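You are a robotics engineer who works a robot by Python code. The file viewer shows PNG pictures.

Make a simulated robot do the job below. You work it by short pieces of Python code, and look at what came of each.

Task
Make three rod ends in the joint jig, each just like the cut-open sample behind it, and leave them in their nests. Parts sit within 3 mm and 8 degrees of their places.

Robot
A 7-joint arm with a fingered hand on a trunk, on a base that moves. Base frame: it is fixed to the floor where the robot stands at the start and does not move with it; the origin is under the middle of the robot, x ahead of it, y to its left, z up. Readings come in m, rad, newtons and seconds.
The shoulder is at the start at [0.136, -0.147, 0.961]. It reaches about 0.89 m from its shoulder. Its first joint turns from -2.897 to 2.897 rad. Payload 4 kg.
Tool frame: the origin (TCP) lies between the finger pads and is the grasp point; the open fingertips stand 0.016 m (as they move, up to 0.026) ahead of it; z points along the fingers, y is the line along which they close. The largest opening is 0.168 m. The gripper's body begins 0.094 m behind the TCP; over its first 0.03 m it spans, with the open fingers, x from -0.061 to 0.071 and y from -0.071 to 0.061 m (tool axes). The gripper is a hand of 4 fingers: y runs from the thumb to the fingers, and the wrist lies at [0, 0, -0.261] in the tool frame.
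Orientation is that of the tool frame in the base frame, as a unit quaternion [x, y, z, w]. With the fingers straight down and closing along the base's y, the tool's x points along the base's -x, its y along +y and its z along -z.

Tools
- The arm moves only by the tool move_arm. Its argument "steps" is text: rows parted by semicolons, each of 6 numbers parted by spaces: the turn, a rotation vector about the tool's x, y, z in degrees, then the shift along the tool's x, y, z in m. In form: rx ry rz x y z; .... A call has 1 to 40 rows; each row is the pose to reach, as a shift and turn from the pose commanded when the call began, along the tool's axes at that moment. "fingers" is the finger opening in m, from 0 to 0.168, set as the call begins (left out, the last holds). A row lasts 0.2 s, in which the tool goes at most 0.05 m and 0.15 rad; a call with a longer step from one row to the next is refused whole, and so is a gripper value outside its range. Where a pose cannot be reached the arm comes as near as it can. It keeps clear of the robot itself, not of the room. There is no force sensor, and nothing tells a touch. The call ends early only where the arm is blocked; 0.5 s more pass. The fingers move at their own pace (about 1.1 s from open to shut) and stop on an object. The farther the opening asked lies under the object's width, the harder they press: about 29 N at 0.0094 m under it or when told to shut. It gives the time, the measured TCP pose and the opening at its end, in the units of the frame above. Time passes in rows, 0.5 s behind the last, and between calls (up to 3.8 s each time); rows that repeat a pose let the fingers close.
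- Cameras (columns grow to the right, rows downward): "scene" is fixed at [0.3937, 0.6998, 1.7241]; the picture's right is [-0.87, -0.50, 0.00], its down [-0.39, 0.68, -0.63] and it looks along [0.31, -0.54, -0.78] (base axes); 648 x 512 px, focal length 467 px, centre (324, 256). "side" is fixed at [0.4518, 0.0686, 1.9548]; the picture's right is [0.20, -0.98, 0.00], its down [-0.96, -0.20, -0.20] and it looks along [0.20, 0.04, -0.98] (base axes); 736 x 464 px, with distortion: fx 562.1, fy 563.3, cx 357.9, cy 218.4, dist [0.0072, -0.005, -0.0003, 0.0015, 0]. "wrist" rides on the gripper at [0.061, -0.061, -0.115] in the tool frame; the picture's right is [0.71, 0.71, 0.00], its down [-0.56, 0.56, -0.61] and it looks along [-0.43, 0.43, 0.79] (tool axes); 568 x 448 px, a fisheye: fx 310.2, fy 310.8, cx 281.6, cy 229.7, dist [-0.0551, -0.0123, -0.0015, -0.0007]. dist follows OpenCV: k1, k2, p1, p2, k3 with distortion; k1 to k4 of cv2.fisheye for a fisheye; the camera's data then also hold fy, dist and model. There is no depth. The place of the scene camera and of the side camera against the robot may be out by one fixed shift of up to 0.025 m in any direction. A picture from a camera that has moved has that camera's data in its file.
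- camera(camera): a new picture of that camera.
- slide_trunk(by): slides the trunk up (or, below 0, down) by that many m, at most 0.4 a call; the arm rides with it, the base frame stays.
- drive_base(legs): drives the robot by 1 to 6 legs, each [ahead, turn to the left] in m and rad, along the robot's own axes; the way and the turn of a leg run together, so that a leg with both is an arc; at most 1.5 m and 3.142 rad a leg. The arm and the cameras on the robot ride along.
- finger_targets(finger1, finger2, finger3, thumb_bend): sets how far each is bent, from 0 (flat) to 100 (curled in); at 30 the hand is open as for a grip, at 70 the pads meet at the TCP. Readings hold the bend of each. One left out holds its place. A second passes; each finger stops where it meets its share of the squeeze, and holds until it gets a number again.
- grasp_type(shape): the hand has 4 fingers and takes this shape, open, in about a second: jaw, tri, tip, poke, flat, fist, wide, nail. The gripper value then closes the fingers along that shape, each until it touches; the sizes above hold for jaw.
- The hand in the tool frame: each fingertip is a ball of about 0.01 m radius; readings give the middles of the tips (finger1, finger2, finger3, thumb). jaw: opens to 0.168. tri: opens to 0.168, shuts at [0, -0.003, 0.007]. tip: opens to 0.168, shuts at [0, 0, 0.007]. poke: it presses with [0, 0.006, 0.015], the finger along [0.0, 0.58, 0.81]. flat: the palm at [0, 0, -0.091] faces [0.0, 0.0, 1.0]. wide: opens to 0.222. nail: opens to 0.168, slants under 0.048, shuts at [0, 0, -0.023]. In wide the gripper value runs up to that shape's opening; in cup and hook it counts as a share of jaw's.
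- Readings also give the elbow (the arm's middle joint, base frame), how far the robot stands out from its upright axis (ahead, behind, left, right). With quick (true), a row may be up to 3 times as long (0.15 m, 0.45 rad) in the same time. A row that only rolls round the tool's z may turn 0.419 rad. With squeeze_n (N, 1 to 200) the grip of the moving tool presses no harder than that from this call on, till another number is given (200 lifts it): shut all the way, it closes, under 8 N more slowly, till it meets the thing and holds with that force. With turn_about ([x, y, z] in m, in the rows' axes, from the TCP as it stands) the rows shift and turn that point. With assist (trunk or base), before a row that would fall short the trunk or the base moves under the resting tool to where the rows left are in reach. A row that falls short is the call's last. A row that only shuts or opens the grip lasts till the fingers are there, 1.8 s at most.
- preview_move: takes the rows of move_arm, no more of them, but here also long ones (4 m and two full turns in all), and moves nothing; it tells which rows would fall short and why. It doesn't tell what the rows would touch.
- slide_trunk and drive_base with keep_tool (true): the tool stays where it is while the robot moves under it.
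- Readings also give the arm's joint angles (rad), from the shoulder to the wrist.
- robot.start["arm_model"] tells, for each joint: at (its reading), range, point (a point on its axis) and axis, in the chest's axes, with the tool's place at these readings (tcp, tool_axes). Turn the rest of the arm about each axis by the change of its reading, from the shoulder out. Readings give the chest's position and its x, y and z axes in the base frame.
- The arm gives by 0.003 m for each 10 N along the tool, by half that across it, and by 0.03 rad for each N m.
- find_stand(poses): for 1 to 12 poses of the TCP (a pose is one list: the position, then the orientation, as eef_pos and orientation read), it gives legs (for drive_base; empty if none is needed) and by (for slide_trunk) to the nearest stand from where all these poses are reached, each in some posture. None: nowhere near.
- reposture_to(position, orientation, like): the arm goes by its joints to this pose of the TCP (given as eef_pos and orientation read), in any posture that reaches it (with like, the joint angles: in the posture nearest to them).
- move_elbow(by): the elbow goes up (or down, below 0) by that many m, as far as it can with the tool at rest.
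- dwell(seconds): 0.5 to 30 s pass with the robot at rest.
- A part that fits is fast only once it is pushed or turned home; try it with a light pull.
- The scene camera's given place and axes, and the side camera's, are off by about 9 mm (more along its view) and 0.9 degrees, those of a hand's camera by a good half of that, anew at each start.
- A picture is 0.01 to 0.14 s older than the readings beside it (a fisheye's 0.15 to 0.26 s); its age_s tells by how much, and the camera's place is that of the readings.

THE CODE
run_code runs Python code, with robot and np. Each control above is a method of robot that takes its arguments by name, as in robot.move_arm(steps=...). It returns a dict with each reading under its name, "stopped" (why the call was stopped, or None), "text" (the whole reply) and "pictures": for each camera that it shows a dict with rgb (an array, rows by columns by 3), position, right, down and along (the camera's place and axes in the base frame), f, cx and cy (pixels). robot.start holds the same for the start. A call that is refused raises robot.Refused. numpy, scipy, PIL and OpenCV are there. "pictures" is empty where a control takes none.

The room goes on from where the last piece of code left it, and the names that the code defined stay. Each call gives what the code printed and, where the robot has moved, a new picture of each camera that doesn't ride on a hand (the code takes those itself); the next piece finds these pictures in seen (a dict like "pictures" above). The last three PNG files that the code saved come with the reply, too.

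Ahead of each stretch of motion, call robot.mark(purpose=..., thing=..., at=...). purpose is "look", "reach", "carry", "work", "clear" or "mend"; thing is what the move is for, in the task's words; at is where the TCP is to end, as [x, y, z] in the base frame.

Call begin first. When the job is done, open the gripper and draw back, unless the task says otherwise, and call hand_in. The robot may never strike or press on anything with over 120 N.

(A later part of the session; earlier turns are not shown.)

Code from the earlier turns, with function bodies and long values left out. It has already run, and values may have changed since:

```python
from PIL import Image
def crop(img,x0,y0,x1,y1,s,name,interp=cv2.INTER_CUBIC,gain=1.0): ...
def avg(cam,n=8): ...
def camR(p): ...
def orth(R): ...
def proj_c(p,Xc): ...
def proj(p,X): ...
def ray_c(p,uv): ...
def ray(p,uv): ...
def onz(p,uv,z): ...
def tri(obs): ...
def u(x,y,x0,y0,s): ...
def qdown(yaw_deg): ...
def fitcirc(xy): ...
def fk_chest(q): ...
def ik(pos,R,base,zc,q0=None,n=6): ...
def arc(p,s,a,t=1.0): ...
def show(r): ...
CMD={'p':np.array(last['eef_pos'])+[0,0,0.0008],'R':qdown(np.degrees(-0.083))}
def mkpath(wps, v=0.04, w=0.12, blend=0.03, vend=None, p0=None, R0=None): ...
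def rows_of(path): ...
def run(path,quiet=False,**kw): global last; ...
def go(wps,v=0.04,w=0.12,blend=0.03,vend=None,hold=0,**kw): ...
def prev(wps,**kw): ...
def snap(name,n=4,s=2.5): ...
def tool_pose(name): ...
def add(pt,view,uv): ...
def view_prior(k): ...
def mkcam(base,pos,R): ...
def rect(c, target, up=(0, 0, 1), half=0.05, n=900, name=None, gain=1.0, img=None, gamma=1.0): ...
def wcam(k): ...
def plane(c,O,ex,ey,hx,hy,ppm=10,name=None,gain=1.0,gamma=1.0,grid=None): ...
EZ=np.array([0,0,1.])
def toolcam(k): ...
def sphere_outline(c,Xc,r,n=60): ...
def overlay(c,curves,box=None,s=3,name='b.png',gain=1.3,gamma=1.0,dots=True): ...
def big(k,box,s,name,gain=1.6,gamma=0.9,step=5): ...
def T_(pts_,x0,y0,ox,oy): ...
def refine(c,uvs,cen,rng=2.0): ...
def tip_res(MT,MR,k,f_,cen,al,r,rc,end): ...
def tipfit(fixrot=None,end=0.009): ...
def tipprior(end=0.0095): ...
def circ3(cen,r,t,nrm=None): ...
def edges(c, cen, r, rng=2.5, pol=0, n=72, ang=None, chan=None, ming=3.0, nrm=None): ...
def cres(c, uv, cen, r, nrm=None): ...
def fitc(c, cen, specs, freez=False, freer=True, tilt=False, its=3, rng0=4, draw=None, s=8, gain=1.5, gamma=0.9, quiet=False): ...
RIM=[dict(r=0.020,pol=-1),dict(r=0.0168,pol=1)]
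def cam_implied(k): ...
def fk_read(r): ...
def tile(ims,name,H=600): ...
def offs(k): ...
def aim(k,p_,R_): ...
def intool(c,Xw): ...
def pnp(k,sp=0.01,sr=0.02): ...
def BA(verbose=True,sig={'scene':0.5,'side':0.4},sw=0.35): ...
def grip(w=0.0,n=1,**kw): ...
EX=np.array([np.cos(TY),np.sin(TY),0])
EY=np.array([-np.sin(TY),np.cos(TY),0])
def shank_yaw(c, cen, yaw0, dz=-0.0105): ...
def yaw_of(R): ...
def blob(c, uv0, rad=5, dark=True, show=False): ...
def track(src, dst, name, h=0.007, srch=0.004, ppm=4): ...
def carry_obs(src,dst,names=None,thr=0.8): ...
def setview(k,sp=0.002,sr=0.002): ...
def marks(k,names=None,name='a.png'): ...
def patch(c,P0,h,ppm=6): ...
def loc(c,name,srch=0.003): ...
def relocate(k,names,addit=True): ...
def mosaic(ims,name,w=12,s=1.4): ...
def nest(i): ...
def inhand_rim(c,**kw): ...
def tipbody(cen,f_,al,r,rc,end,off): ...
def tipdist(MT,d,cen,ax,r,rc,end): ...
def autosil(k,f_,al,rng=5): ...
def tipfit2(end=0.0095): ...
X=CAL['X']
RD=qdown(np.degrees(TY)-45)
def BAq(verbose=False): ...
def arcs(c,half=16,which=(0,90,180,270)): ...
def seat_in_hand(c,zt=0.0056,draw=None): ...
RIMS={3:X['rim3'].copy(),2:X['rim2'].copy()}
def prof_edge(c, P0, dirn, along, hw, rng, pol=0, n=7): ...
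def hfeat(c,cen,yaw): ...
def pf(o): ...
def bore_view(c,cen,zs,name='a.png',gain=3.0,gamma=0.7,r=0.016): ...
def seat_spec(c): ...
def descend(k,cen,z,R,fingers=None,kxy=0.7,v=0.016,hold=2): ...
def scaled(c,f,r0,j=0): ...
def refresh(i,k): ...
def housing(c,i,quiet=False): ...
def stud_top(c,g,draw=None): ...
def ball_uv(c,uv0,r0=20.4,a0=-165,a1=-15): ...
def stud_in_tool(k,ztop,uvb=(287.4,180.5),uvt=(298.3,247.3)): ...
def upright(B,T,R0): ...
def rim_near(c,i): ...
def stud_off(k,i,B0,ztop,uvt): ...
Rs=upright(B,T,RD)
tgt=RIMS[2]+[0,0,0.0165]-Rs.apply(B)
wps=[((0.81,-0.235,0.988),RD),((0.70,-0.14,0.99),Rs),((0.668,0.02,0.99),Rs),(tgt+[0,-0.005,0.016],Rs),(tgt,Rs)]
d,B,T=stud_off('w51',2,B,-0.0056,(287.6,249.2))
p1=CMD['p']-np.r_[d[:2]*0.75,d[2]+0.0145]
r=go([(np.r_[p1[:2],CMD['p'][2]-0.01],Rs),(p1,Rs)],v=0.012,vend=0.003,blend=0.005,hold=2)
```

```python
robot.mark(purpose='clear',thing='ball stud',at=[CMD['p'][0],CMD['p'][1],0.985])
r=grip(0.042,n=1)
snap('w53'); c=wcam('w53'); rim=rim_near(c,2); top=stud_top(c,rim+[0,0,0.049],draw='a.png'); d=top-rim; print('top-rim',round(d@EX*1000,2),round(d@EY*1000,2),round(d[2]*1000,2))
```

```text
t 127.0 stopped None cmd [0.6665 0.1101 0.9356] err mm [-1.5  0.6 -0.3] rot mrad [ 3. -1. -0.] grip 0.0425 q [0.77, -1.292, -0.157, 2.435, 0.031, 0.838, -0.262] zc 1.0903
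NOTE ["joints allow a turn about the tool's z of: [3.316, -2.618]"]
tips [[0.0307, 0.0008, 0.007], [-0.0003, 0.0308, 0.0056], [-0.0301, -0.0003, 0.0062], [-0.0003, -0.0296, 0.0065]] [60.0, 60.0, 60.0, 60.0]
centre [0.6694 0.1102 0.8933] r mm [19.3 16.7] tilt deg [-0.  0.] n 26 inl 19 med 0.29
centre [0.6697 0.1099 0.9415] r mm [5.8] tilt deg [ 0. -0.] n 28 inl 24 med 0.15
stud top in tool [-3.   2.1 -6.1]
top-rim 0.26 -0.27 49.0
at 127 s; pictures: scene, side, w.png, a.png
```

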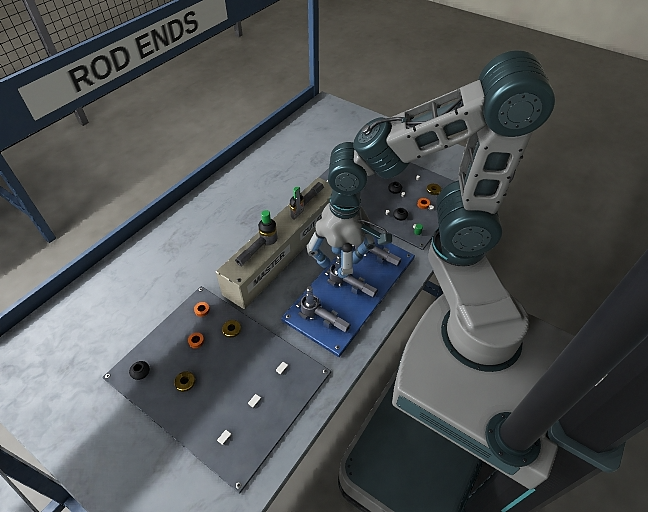

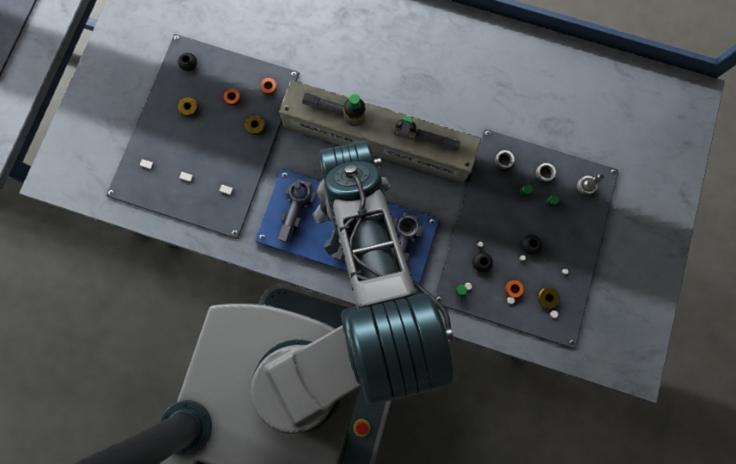

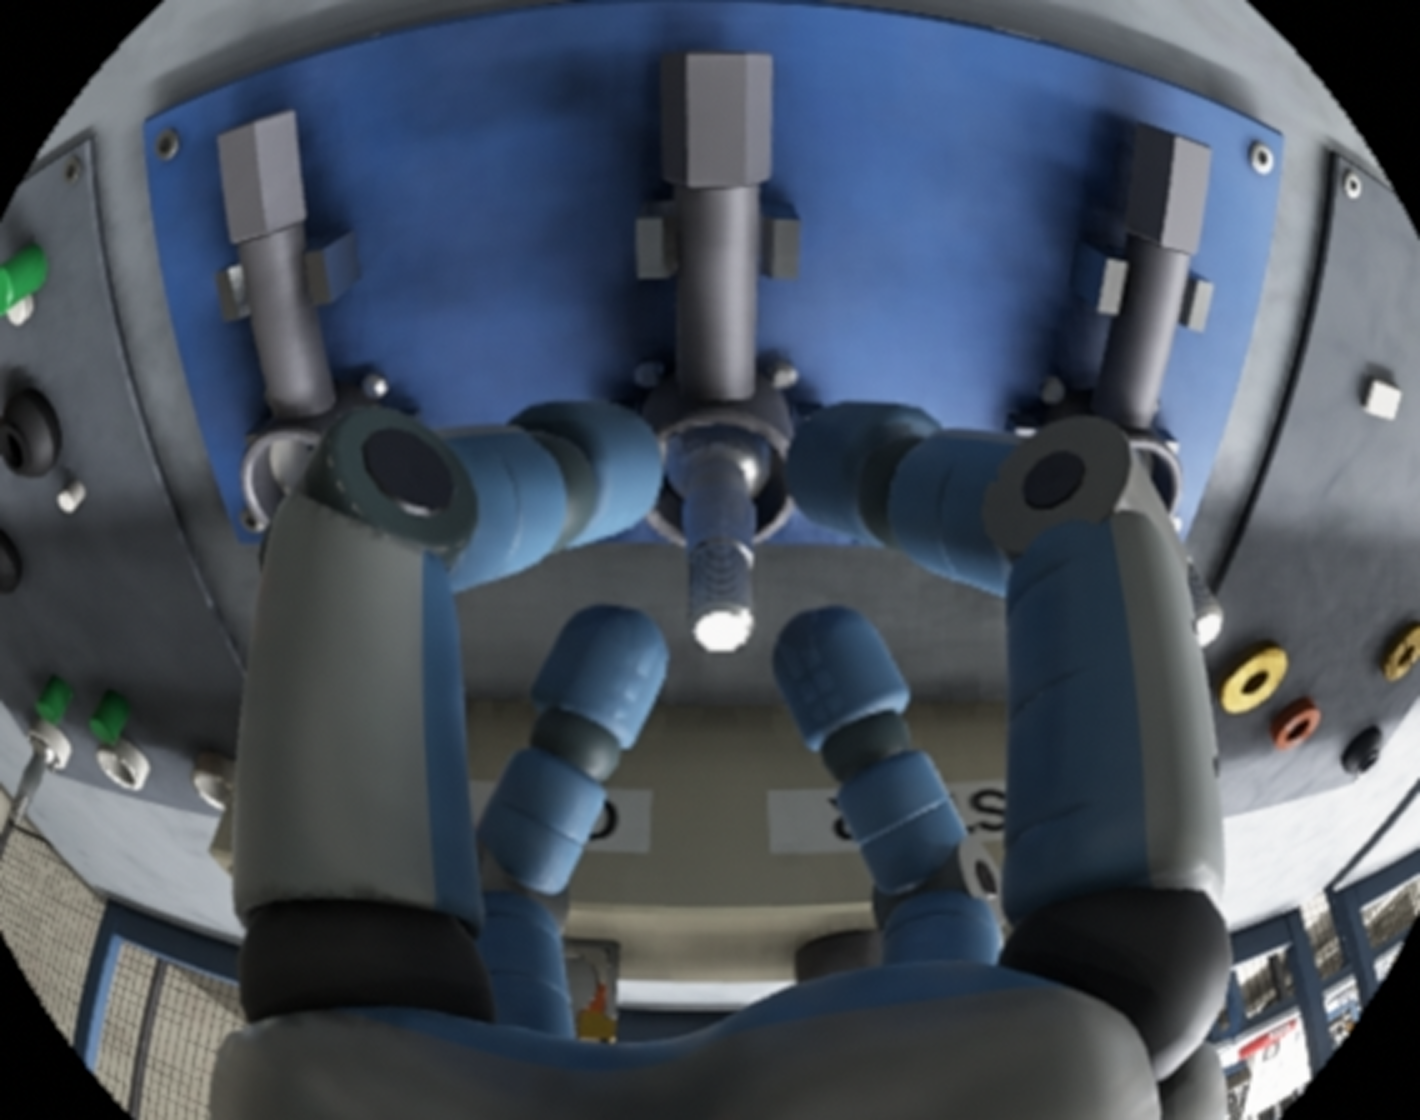

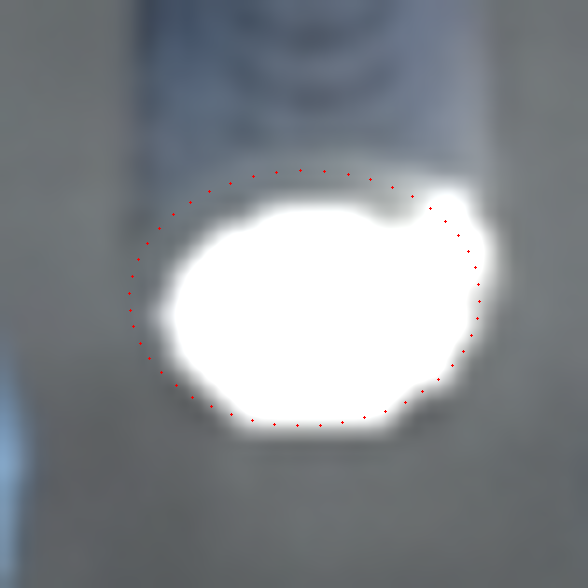

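```python
s3=X['stud3']+[0.0003,-0.001,0]
wps=[(np.r_[CMD['p'][:2],0.985],None),((0.68,0.0,0.99),RD),((0.71,-0.15,0.985),RD),(np.r_[s3[:2]-[0.012,-0.018],0.975],RD),(np.r_[s3[:2],0.958],RD)]
tx=prev(wps,v=0.045,vend=0.005); print(tx); assert 'every row is in reach' in tx
robot.mark(purpose='reach',thing='ball stud',at=[s3[0],s3[1],0.922])
r=go(wps,v=0.045,vend=0.005,hold=3)
snap('w54')
c=wcam('w54'); print(proj(c,s3)); big('w54',(260,140,315,220),12,'a.png',gain=1.3)
```

```text
every row is in reach
fingertips at the last pose, as now bent (base frame): [[0.799, -0.31, 0.951], [0.843, -0.315, 0.952], [0.837, -0.358, 0.951], [0.795, -0.353, 0.952]]
t 131.3 stopped None cmd [ 0.8181 -0.3342  0.958 ] err mm [-1.  -1.  -0.3] rot mrad [-2.  1.  2.] grip 0.0427 q [0.934, -0.314, 0.906, 0.812, -0.003, 1.424, -1.375] zc 1.0906
NOTE ["joints allow a turn about the tool's z of: [5.236, -2.269]"]
[[289.025 202.834]]
at 131 s; pictures: scene, side, w.png, a.png
```

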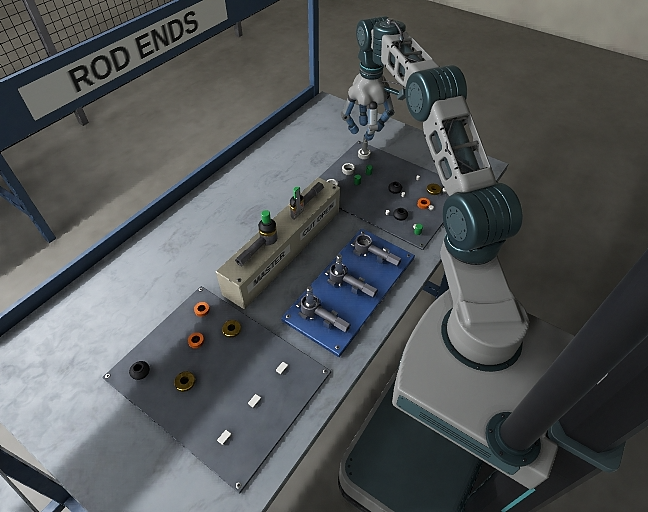

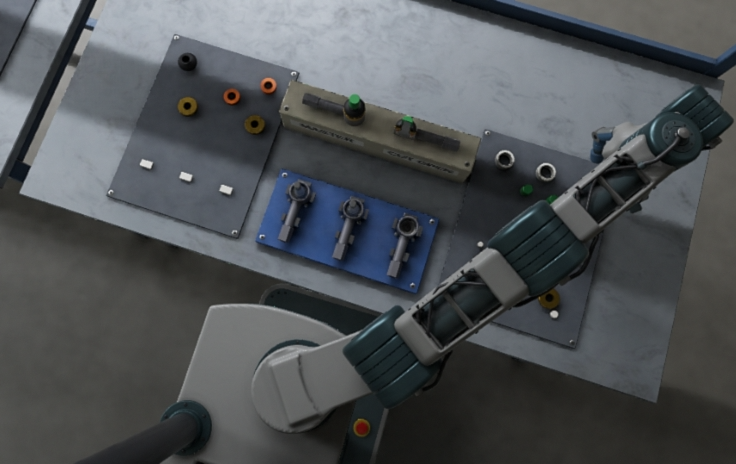

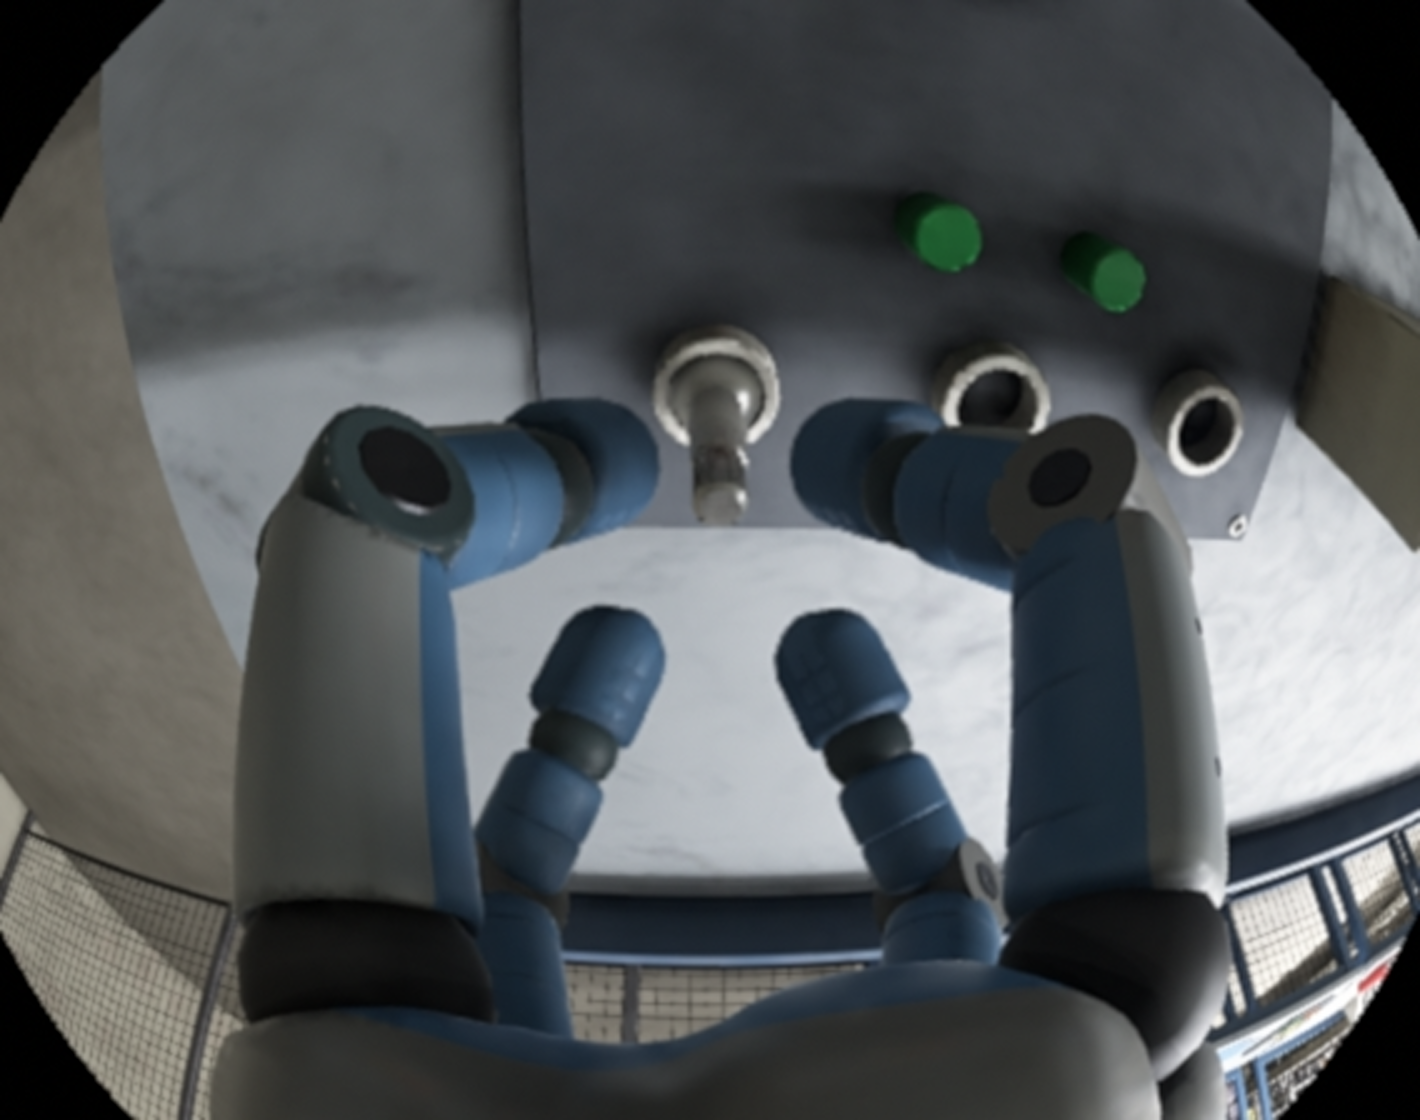

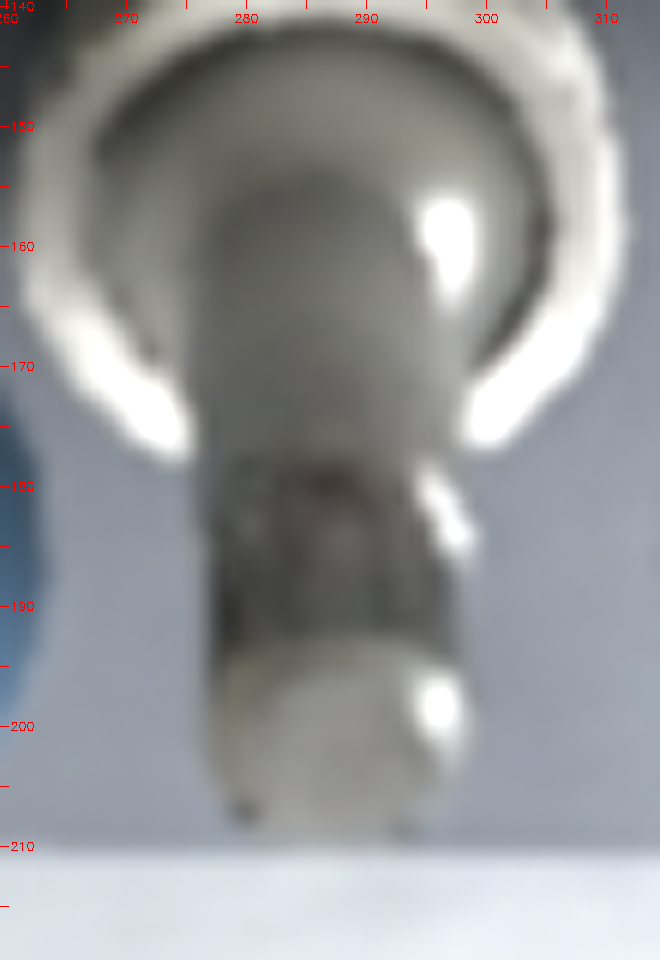

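```python
t3=onz(c,(287.5,202.3),0.9276)[0]; print(t3,intool(c,t3)*1000)
r=descend('w54',t3,0.922,RD,fingers=0.034,hold=1)
snap('w55'); a=big('w55',(255,160,325,270),8,None,gain=1.3)
assert np.abs(np.array(r['eef_pos'])[:2]-t3[:2]).max()<0.002
r=grip(0,n=2,squeeze_n=7)
snap('w56'); b=big('w56',(255,160,325,270),8,None,gain=1.3); Image.fromarray(np.hstack([a,b])).save('a.png')
```

```text
[ 0.8175 -0.335   0.9276] [-0.0541 -0.0019 30.2588]
t 133.0 stopped None cmd [ 0.8179 -0.3345  0.922 ] err mm [ 1.3 -1.1 -0.1] rot mrad [-3. -1.  2.] grip 0.0339 q [0.951, -0.34, 0.932, 0.888, -0.002, 1.319, -1.37] zc 1.0906
NOTE ["joints allow a turn about the tool's z of: [4.538, -2.443]"]
t 134.6 stopped None cmd [ 0.8179 -0.3345  0.922 ] err mm [ 1.  -1.1 -0.2] rot mrad [-2.  1.  2.] grip 0.006 q [0.951, -0.34, 0.932, 0.888, 0.0, 1.319, -1.37] zc 1.0906
NOTE ["joints allow a turn about the tool's z of: [4.538, -2.443]"]
tips [[0.0125, -0.0007, 0.0067], [-0.0003, 0.0144, 0.0061], [-0.0132, 0.0005, 0.0071], [-0.0004, -0.0124, 0.0076]] [68.0, 67.0, 68.0, 69.0]
at 135 s; pictures: scene, side, w.png, a.png
```

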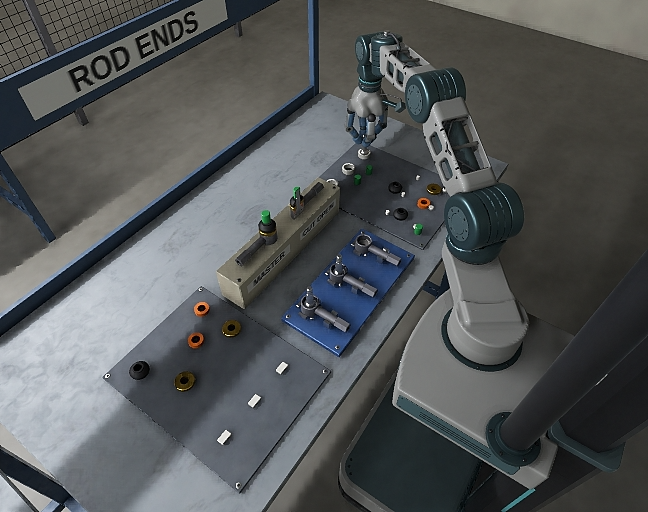

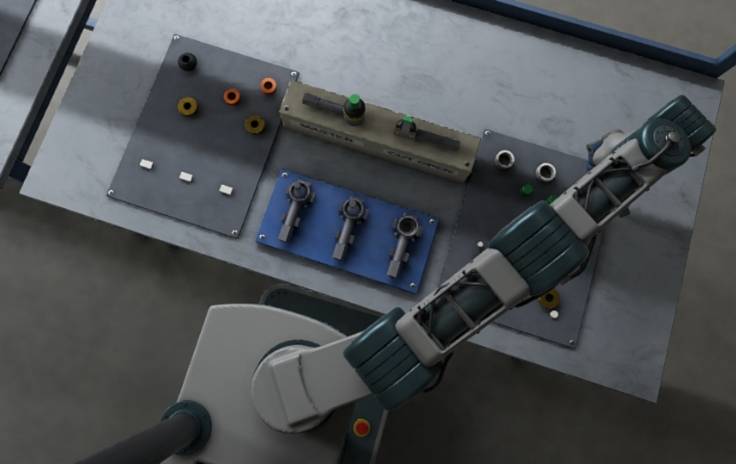

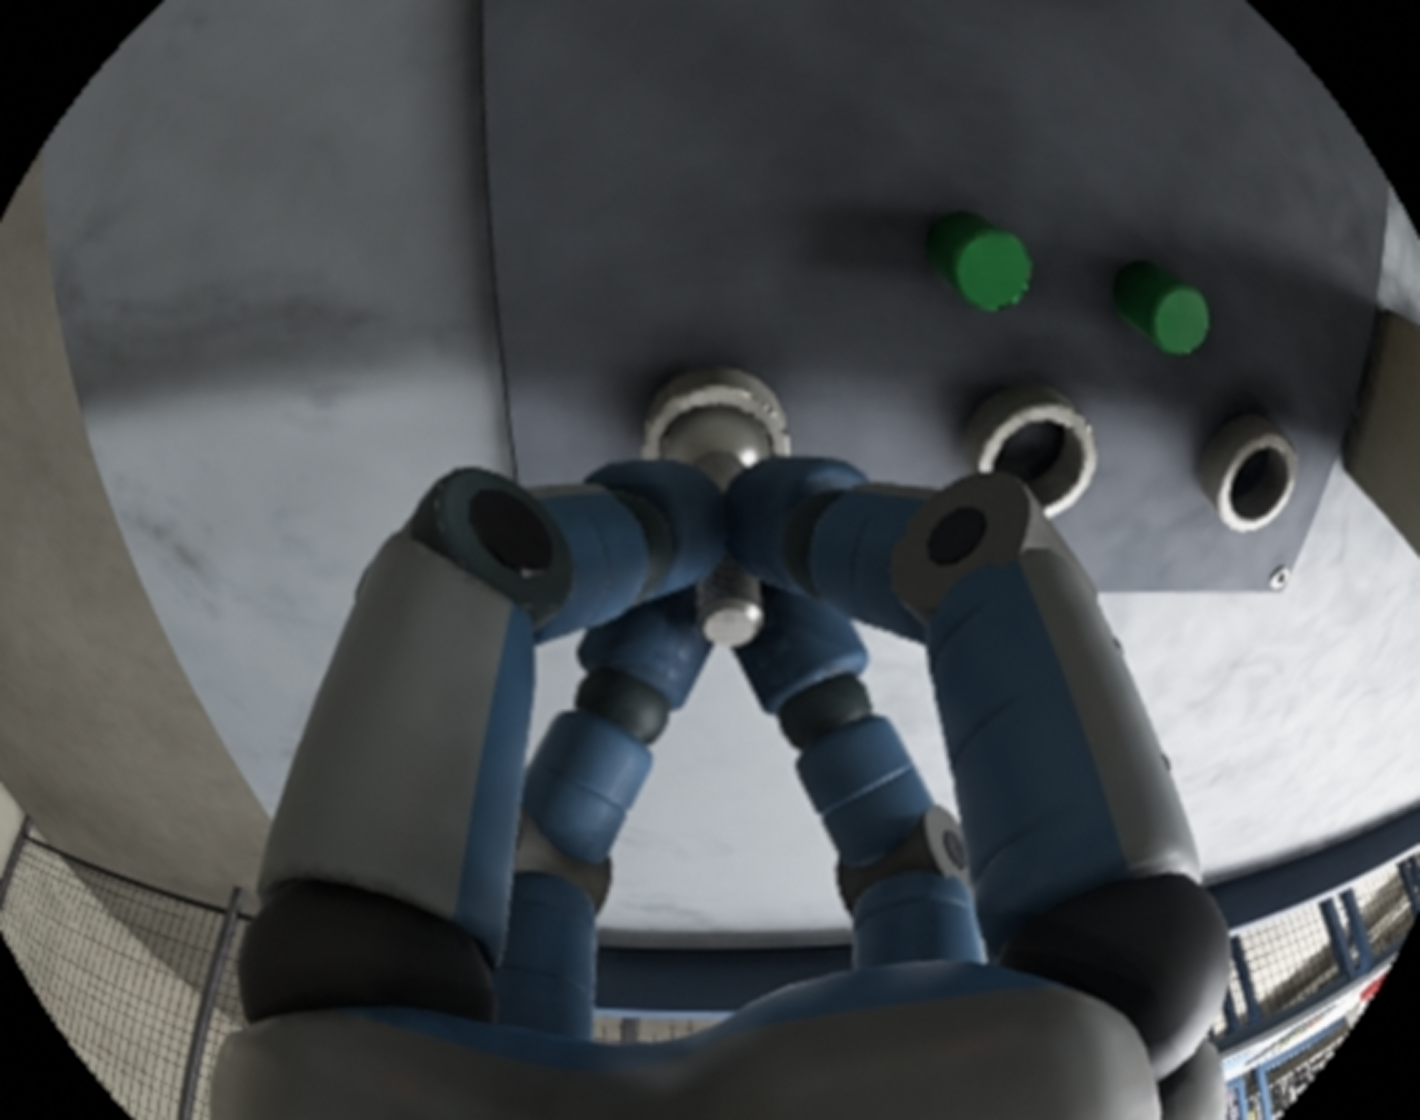

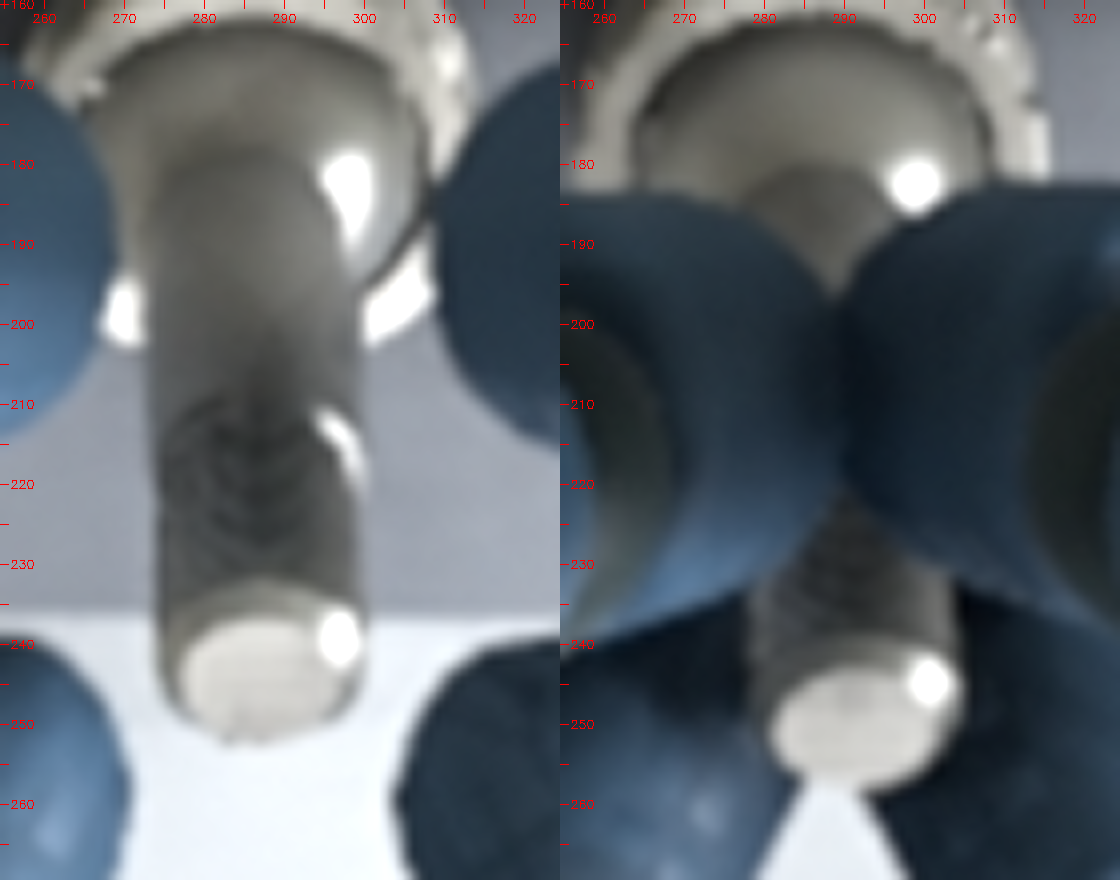

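```python
ct=toolcam('w56'); B=onz(ct,(286.0,180.3),-0.006+0.0625)[0]; T=onz(ct,(291.0,250.8),-0.006)[0]; print(B*1000,T*1000)
Rs=upright(B,T,RD); tgt=RIMS[3]+[0,0,0.0165]-Rs.apply(B); print(tgt)
robot.mark(purpose='carry',thing='ball stud',at=[tgt[0],tgt[1],0.936])
r=go([(CMD['p']+[0,0,0.03],RD)],v=0.013,vend=0.012,quiet=True) if False else None
p0=CMD['p'].copy()
path=mkpath([(p0+[0,0,0.02],RD)],v=0.012,vend=0.012)
wps=[(p0+[0,0,0.055],RD),((0.70,-0.16,0.99),Rs),(tgt+[0.002,-0.015,0.018],Rs),(tgt,Rs)]
path+=mkpath(wps,v=0.038,vend=0.005,p0=path[-1][0],R0=RD); path+=[path[-1]]*3
print(len(path)); r=run(path)
snap('w57'); big('w57',(255,150,325,270),9,'a.png',gain=1.3)
```

```text
[-0.7138 -0.122  56.5   ] [-1.6811  3.3102 -6.    ]
[ 0.655  -0.0008  0.9662]
22
t 139.1 stopped None cmd [ 0.655  -0.0008  0.9662] err mm [-1.7 -0.5  1.1] rot mrad [-2. -2. -3.] grip 0.006 q [1.107, -1.21, -0.192, 2.342, -0.033, 0.935, -0.627] zc 1.0904
NOTE ["joints allow a turn about the tool's z of: [3.84, -2.269]"]
at 139 s; pictures: scene, side, w.png, a.png
```

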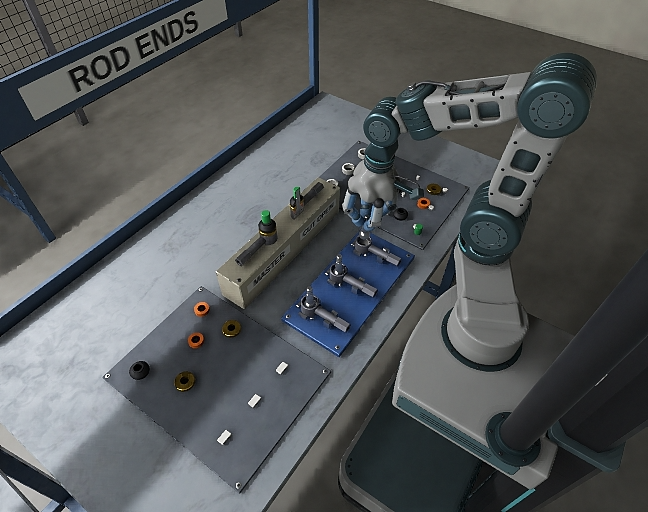

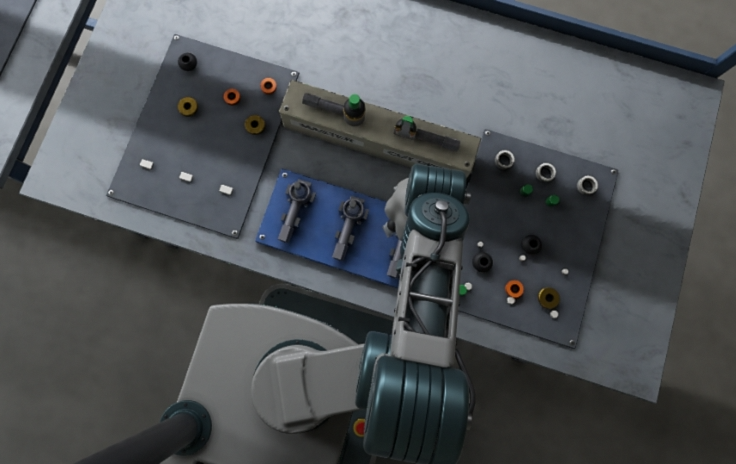

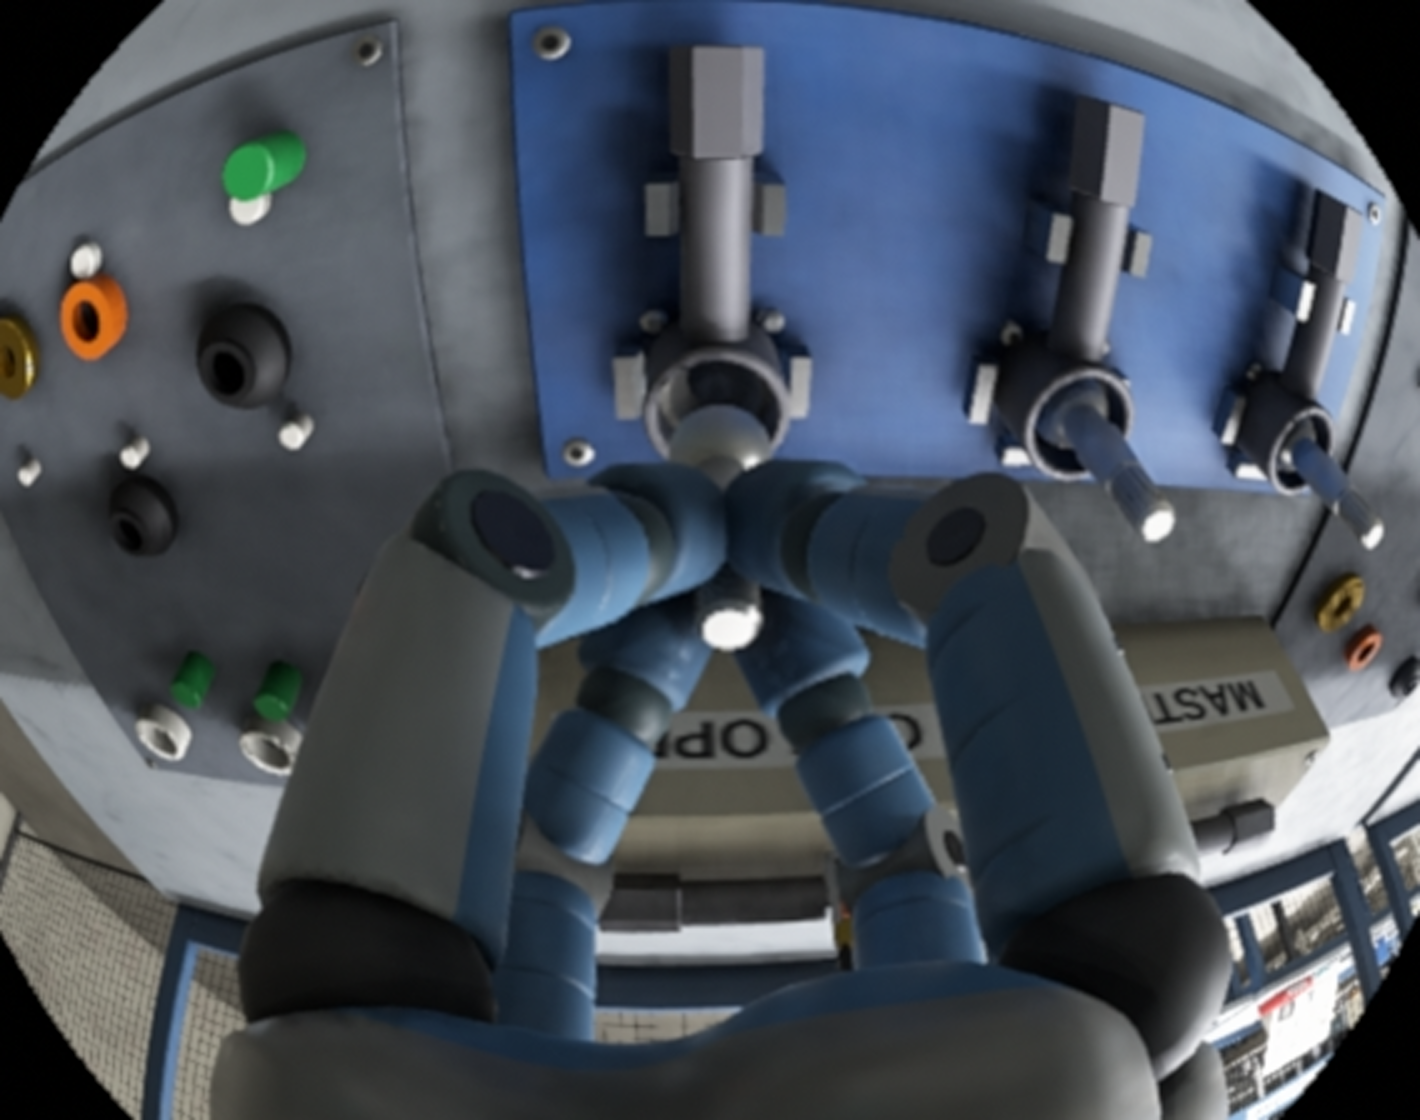

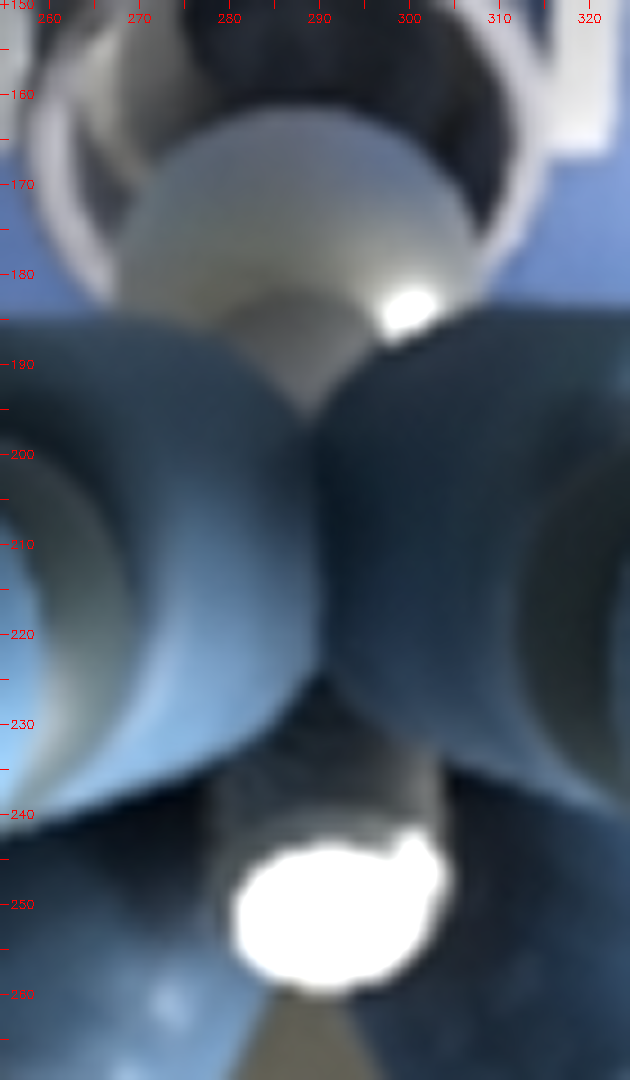

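```python
d,B,T=stud_off('w57',3,B,-0.006,(290.9,251.4))
assert np.linalg.norm(d[:2])<0.0035
R2=upright(B,T,RD); Bw=CMD['p']+Rs.apply(B)
Rs=R2
dp,_=offs('w57'); print('arm err',dp*1000)
p1=Bw-np.r_[d[:2]*0.75,d[2]+0.0140]-Rs.apply(B); print(p1)
r=go([(np.r_[p1[:2],CMD['p'][2]-0.01],Rs),(p1,Rs)],v=0.012,vend=0.003,blend=0.005,hold=2)
snap('w58'); big('w58',(255,150,325,270),9,'a.png',gain=1.3); print(r['fingertips'])
c=wcam('w58'); rim=rim_near(c,3); print(c['tool'][0]+c['tool'][1].apply(T)-rim)
```

```text
ball [287.81 182.23] 20.95 29 25
ball [-0.9  1.7 56.5] top [-2.   3.5 -6. ] lean deg [-1.   1.7]
centre [ 0.6566 -0.0001  0.8933] r mm [19.3 16.7] tilt deg [ 0. -0.] n 49 inl 43 med 0.20
ball-rim 1.87 -0.01 17.72 top-ball [-1.2 -0.9 62.5]
arm err [-1.4143 -1.0833  1.1181]
[0.6547 0.0004 0.9346]
t 141.0 stopped None cmd [0.6547 0.0004 0.9346] err mm [ 0.5 -1.7  1.1] rot mrad [ 7. -0. -3.] grip 0.0061 q [1.084, -1.203, -0.115, 2.395, -0.014, 0.826, -0.63] zc 1.0904
NOTE ["joints allow a turn about the tool's z of: [3.665, -2.269]"]
[[0.0122, -0.0001, 0.0077], [-0.001, 0.0158, 0.0068], [-0.0132, 0.0005, 0.0071], [0.0002, -0.0117, 0.0068]]
centre [0.6579 0.0002 0.8933] r mm [19.3 16.7] tilt deg [0. 0.] n 30 inl 24 med 0.19
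[ 0.0007 -0.0005  0.0483]
at 141 s; pictures: scene, side, w.png, a.png
```

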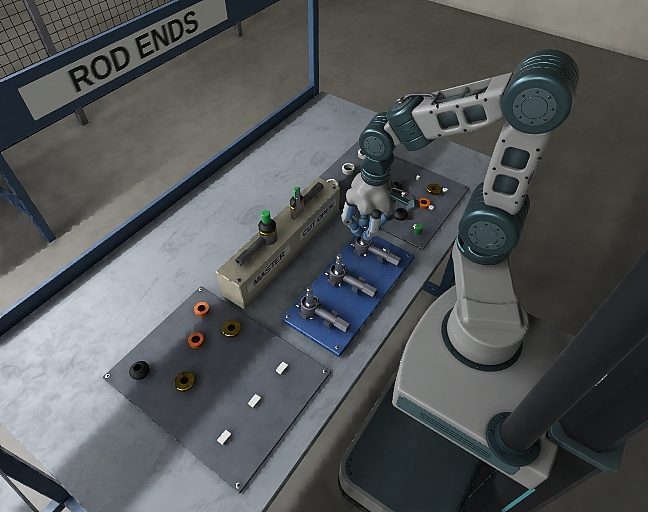

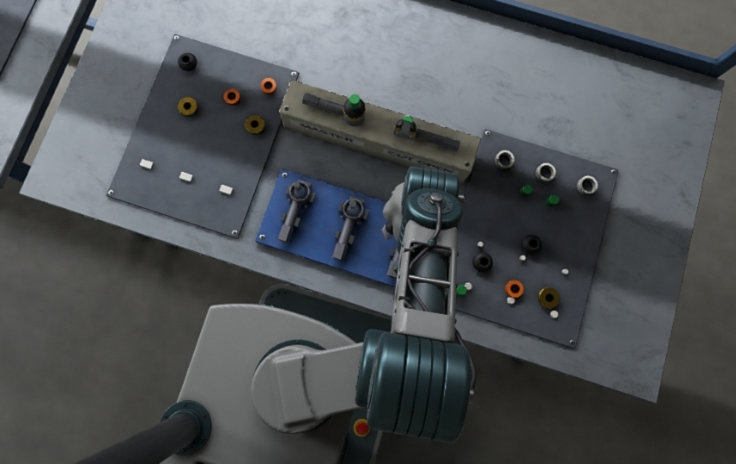

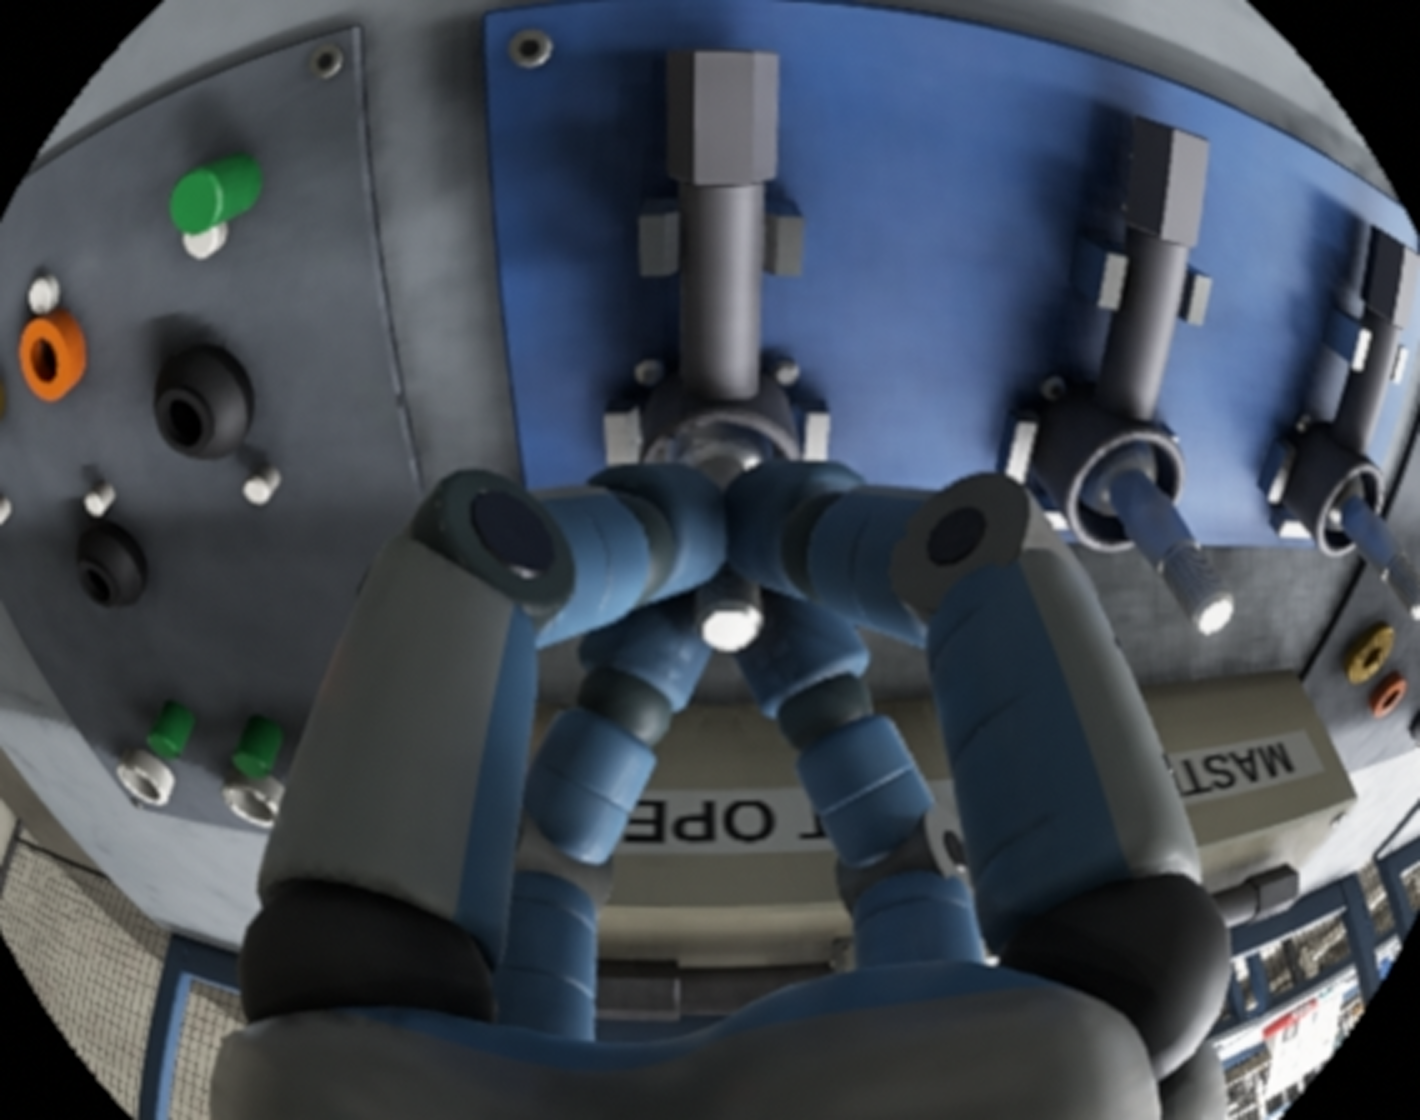

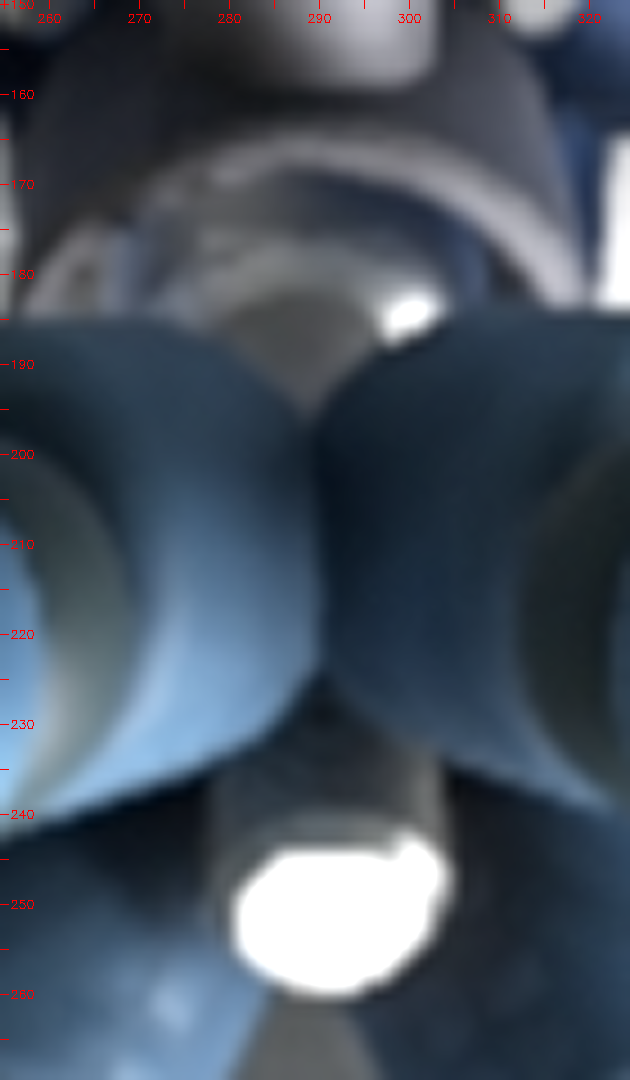

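```python
robot.mark(purpose='clear',thing='ball stud',at=[CMD['p'][0],CMD['p'][1],0.98])
r=grip(0.048,n=1)
snap('w59'); c=wcam('w59'); rim=rim_near(c,3); top=stud_top(c,rim+[0,0,0.049]); d=top-rim; print('top-rim',round(d@EX*1000,2),round(d@EY*1000,2),round(d[2]*1000,2))
a=plane(c,rim+[0,0,0.02],-EY,EZ,0.022,0.04,ppm=12,gain=1.5,grid=0.005)
c2=wcam('w58'); rim2=fitc(c2,RIMS[2],RIM,rng0=4)['cen']
v=rim2-c2['position']; v[2]=0; v/=np.linalg.norm(v); ex=np.cross(v,EZ)
b=plane(c2,rim2+[0,0,0.02],ex,EZ,0.022,0.04,ppm=12,gain=1.5,grid=0.005)
Image.fromarray(np.hstack([a,b])).save('a.png')
```

```text
t 142.2 stopped None cmd [0.6547 0.0004 0.9346] err mm [ 0.4 -1.7  0.8] rot mrad [ 7. -0. -3.] grip 0.0477 q [1.084, -1.203, -0.113, 2.396, -0.014, 0.826, -0.63] zc 1.0904
NOTE ["joints allow a turn about the tool's z of: [3.665, -2.269]"]
tips [[0.0331, 0.0, 0.0074], [0.0004, 0.0336, 0.0068], [-0.0344, 0.0, 0.0071], [0.0002, -0.0339, 0.0071]] [59.0, 58.0, 58.0, 58.0]
centre [0.6581 0.0003 0.8933] r mm [19.3 16.7] tilt deg [-0. -0.] n 39 inl 29 med 0.29
centre [0.6584 0.0004 0.9415] r mm [5.8] tilt deg [-0. -0.] n 31 inl 18 med 0.30
stud top in tool [-1.5  3.8 -6.1]
top-rim 0.25 0.1 49.0
centre [0.6698 0.1097 0.8933] r mm [19.33 17.  ] tilt deg [ 0. -0.] n 121 inl 116 med 0.12
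at 142 s; pictures: scene, side, w.png, a.png
```

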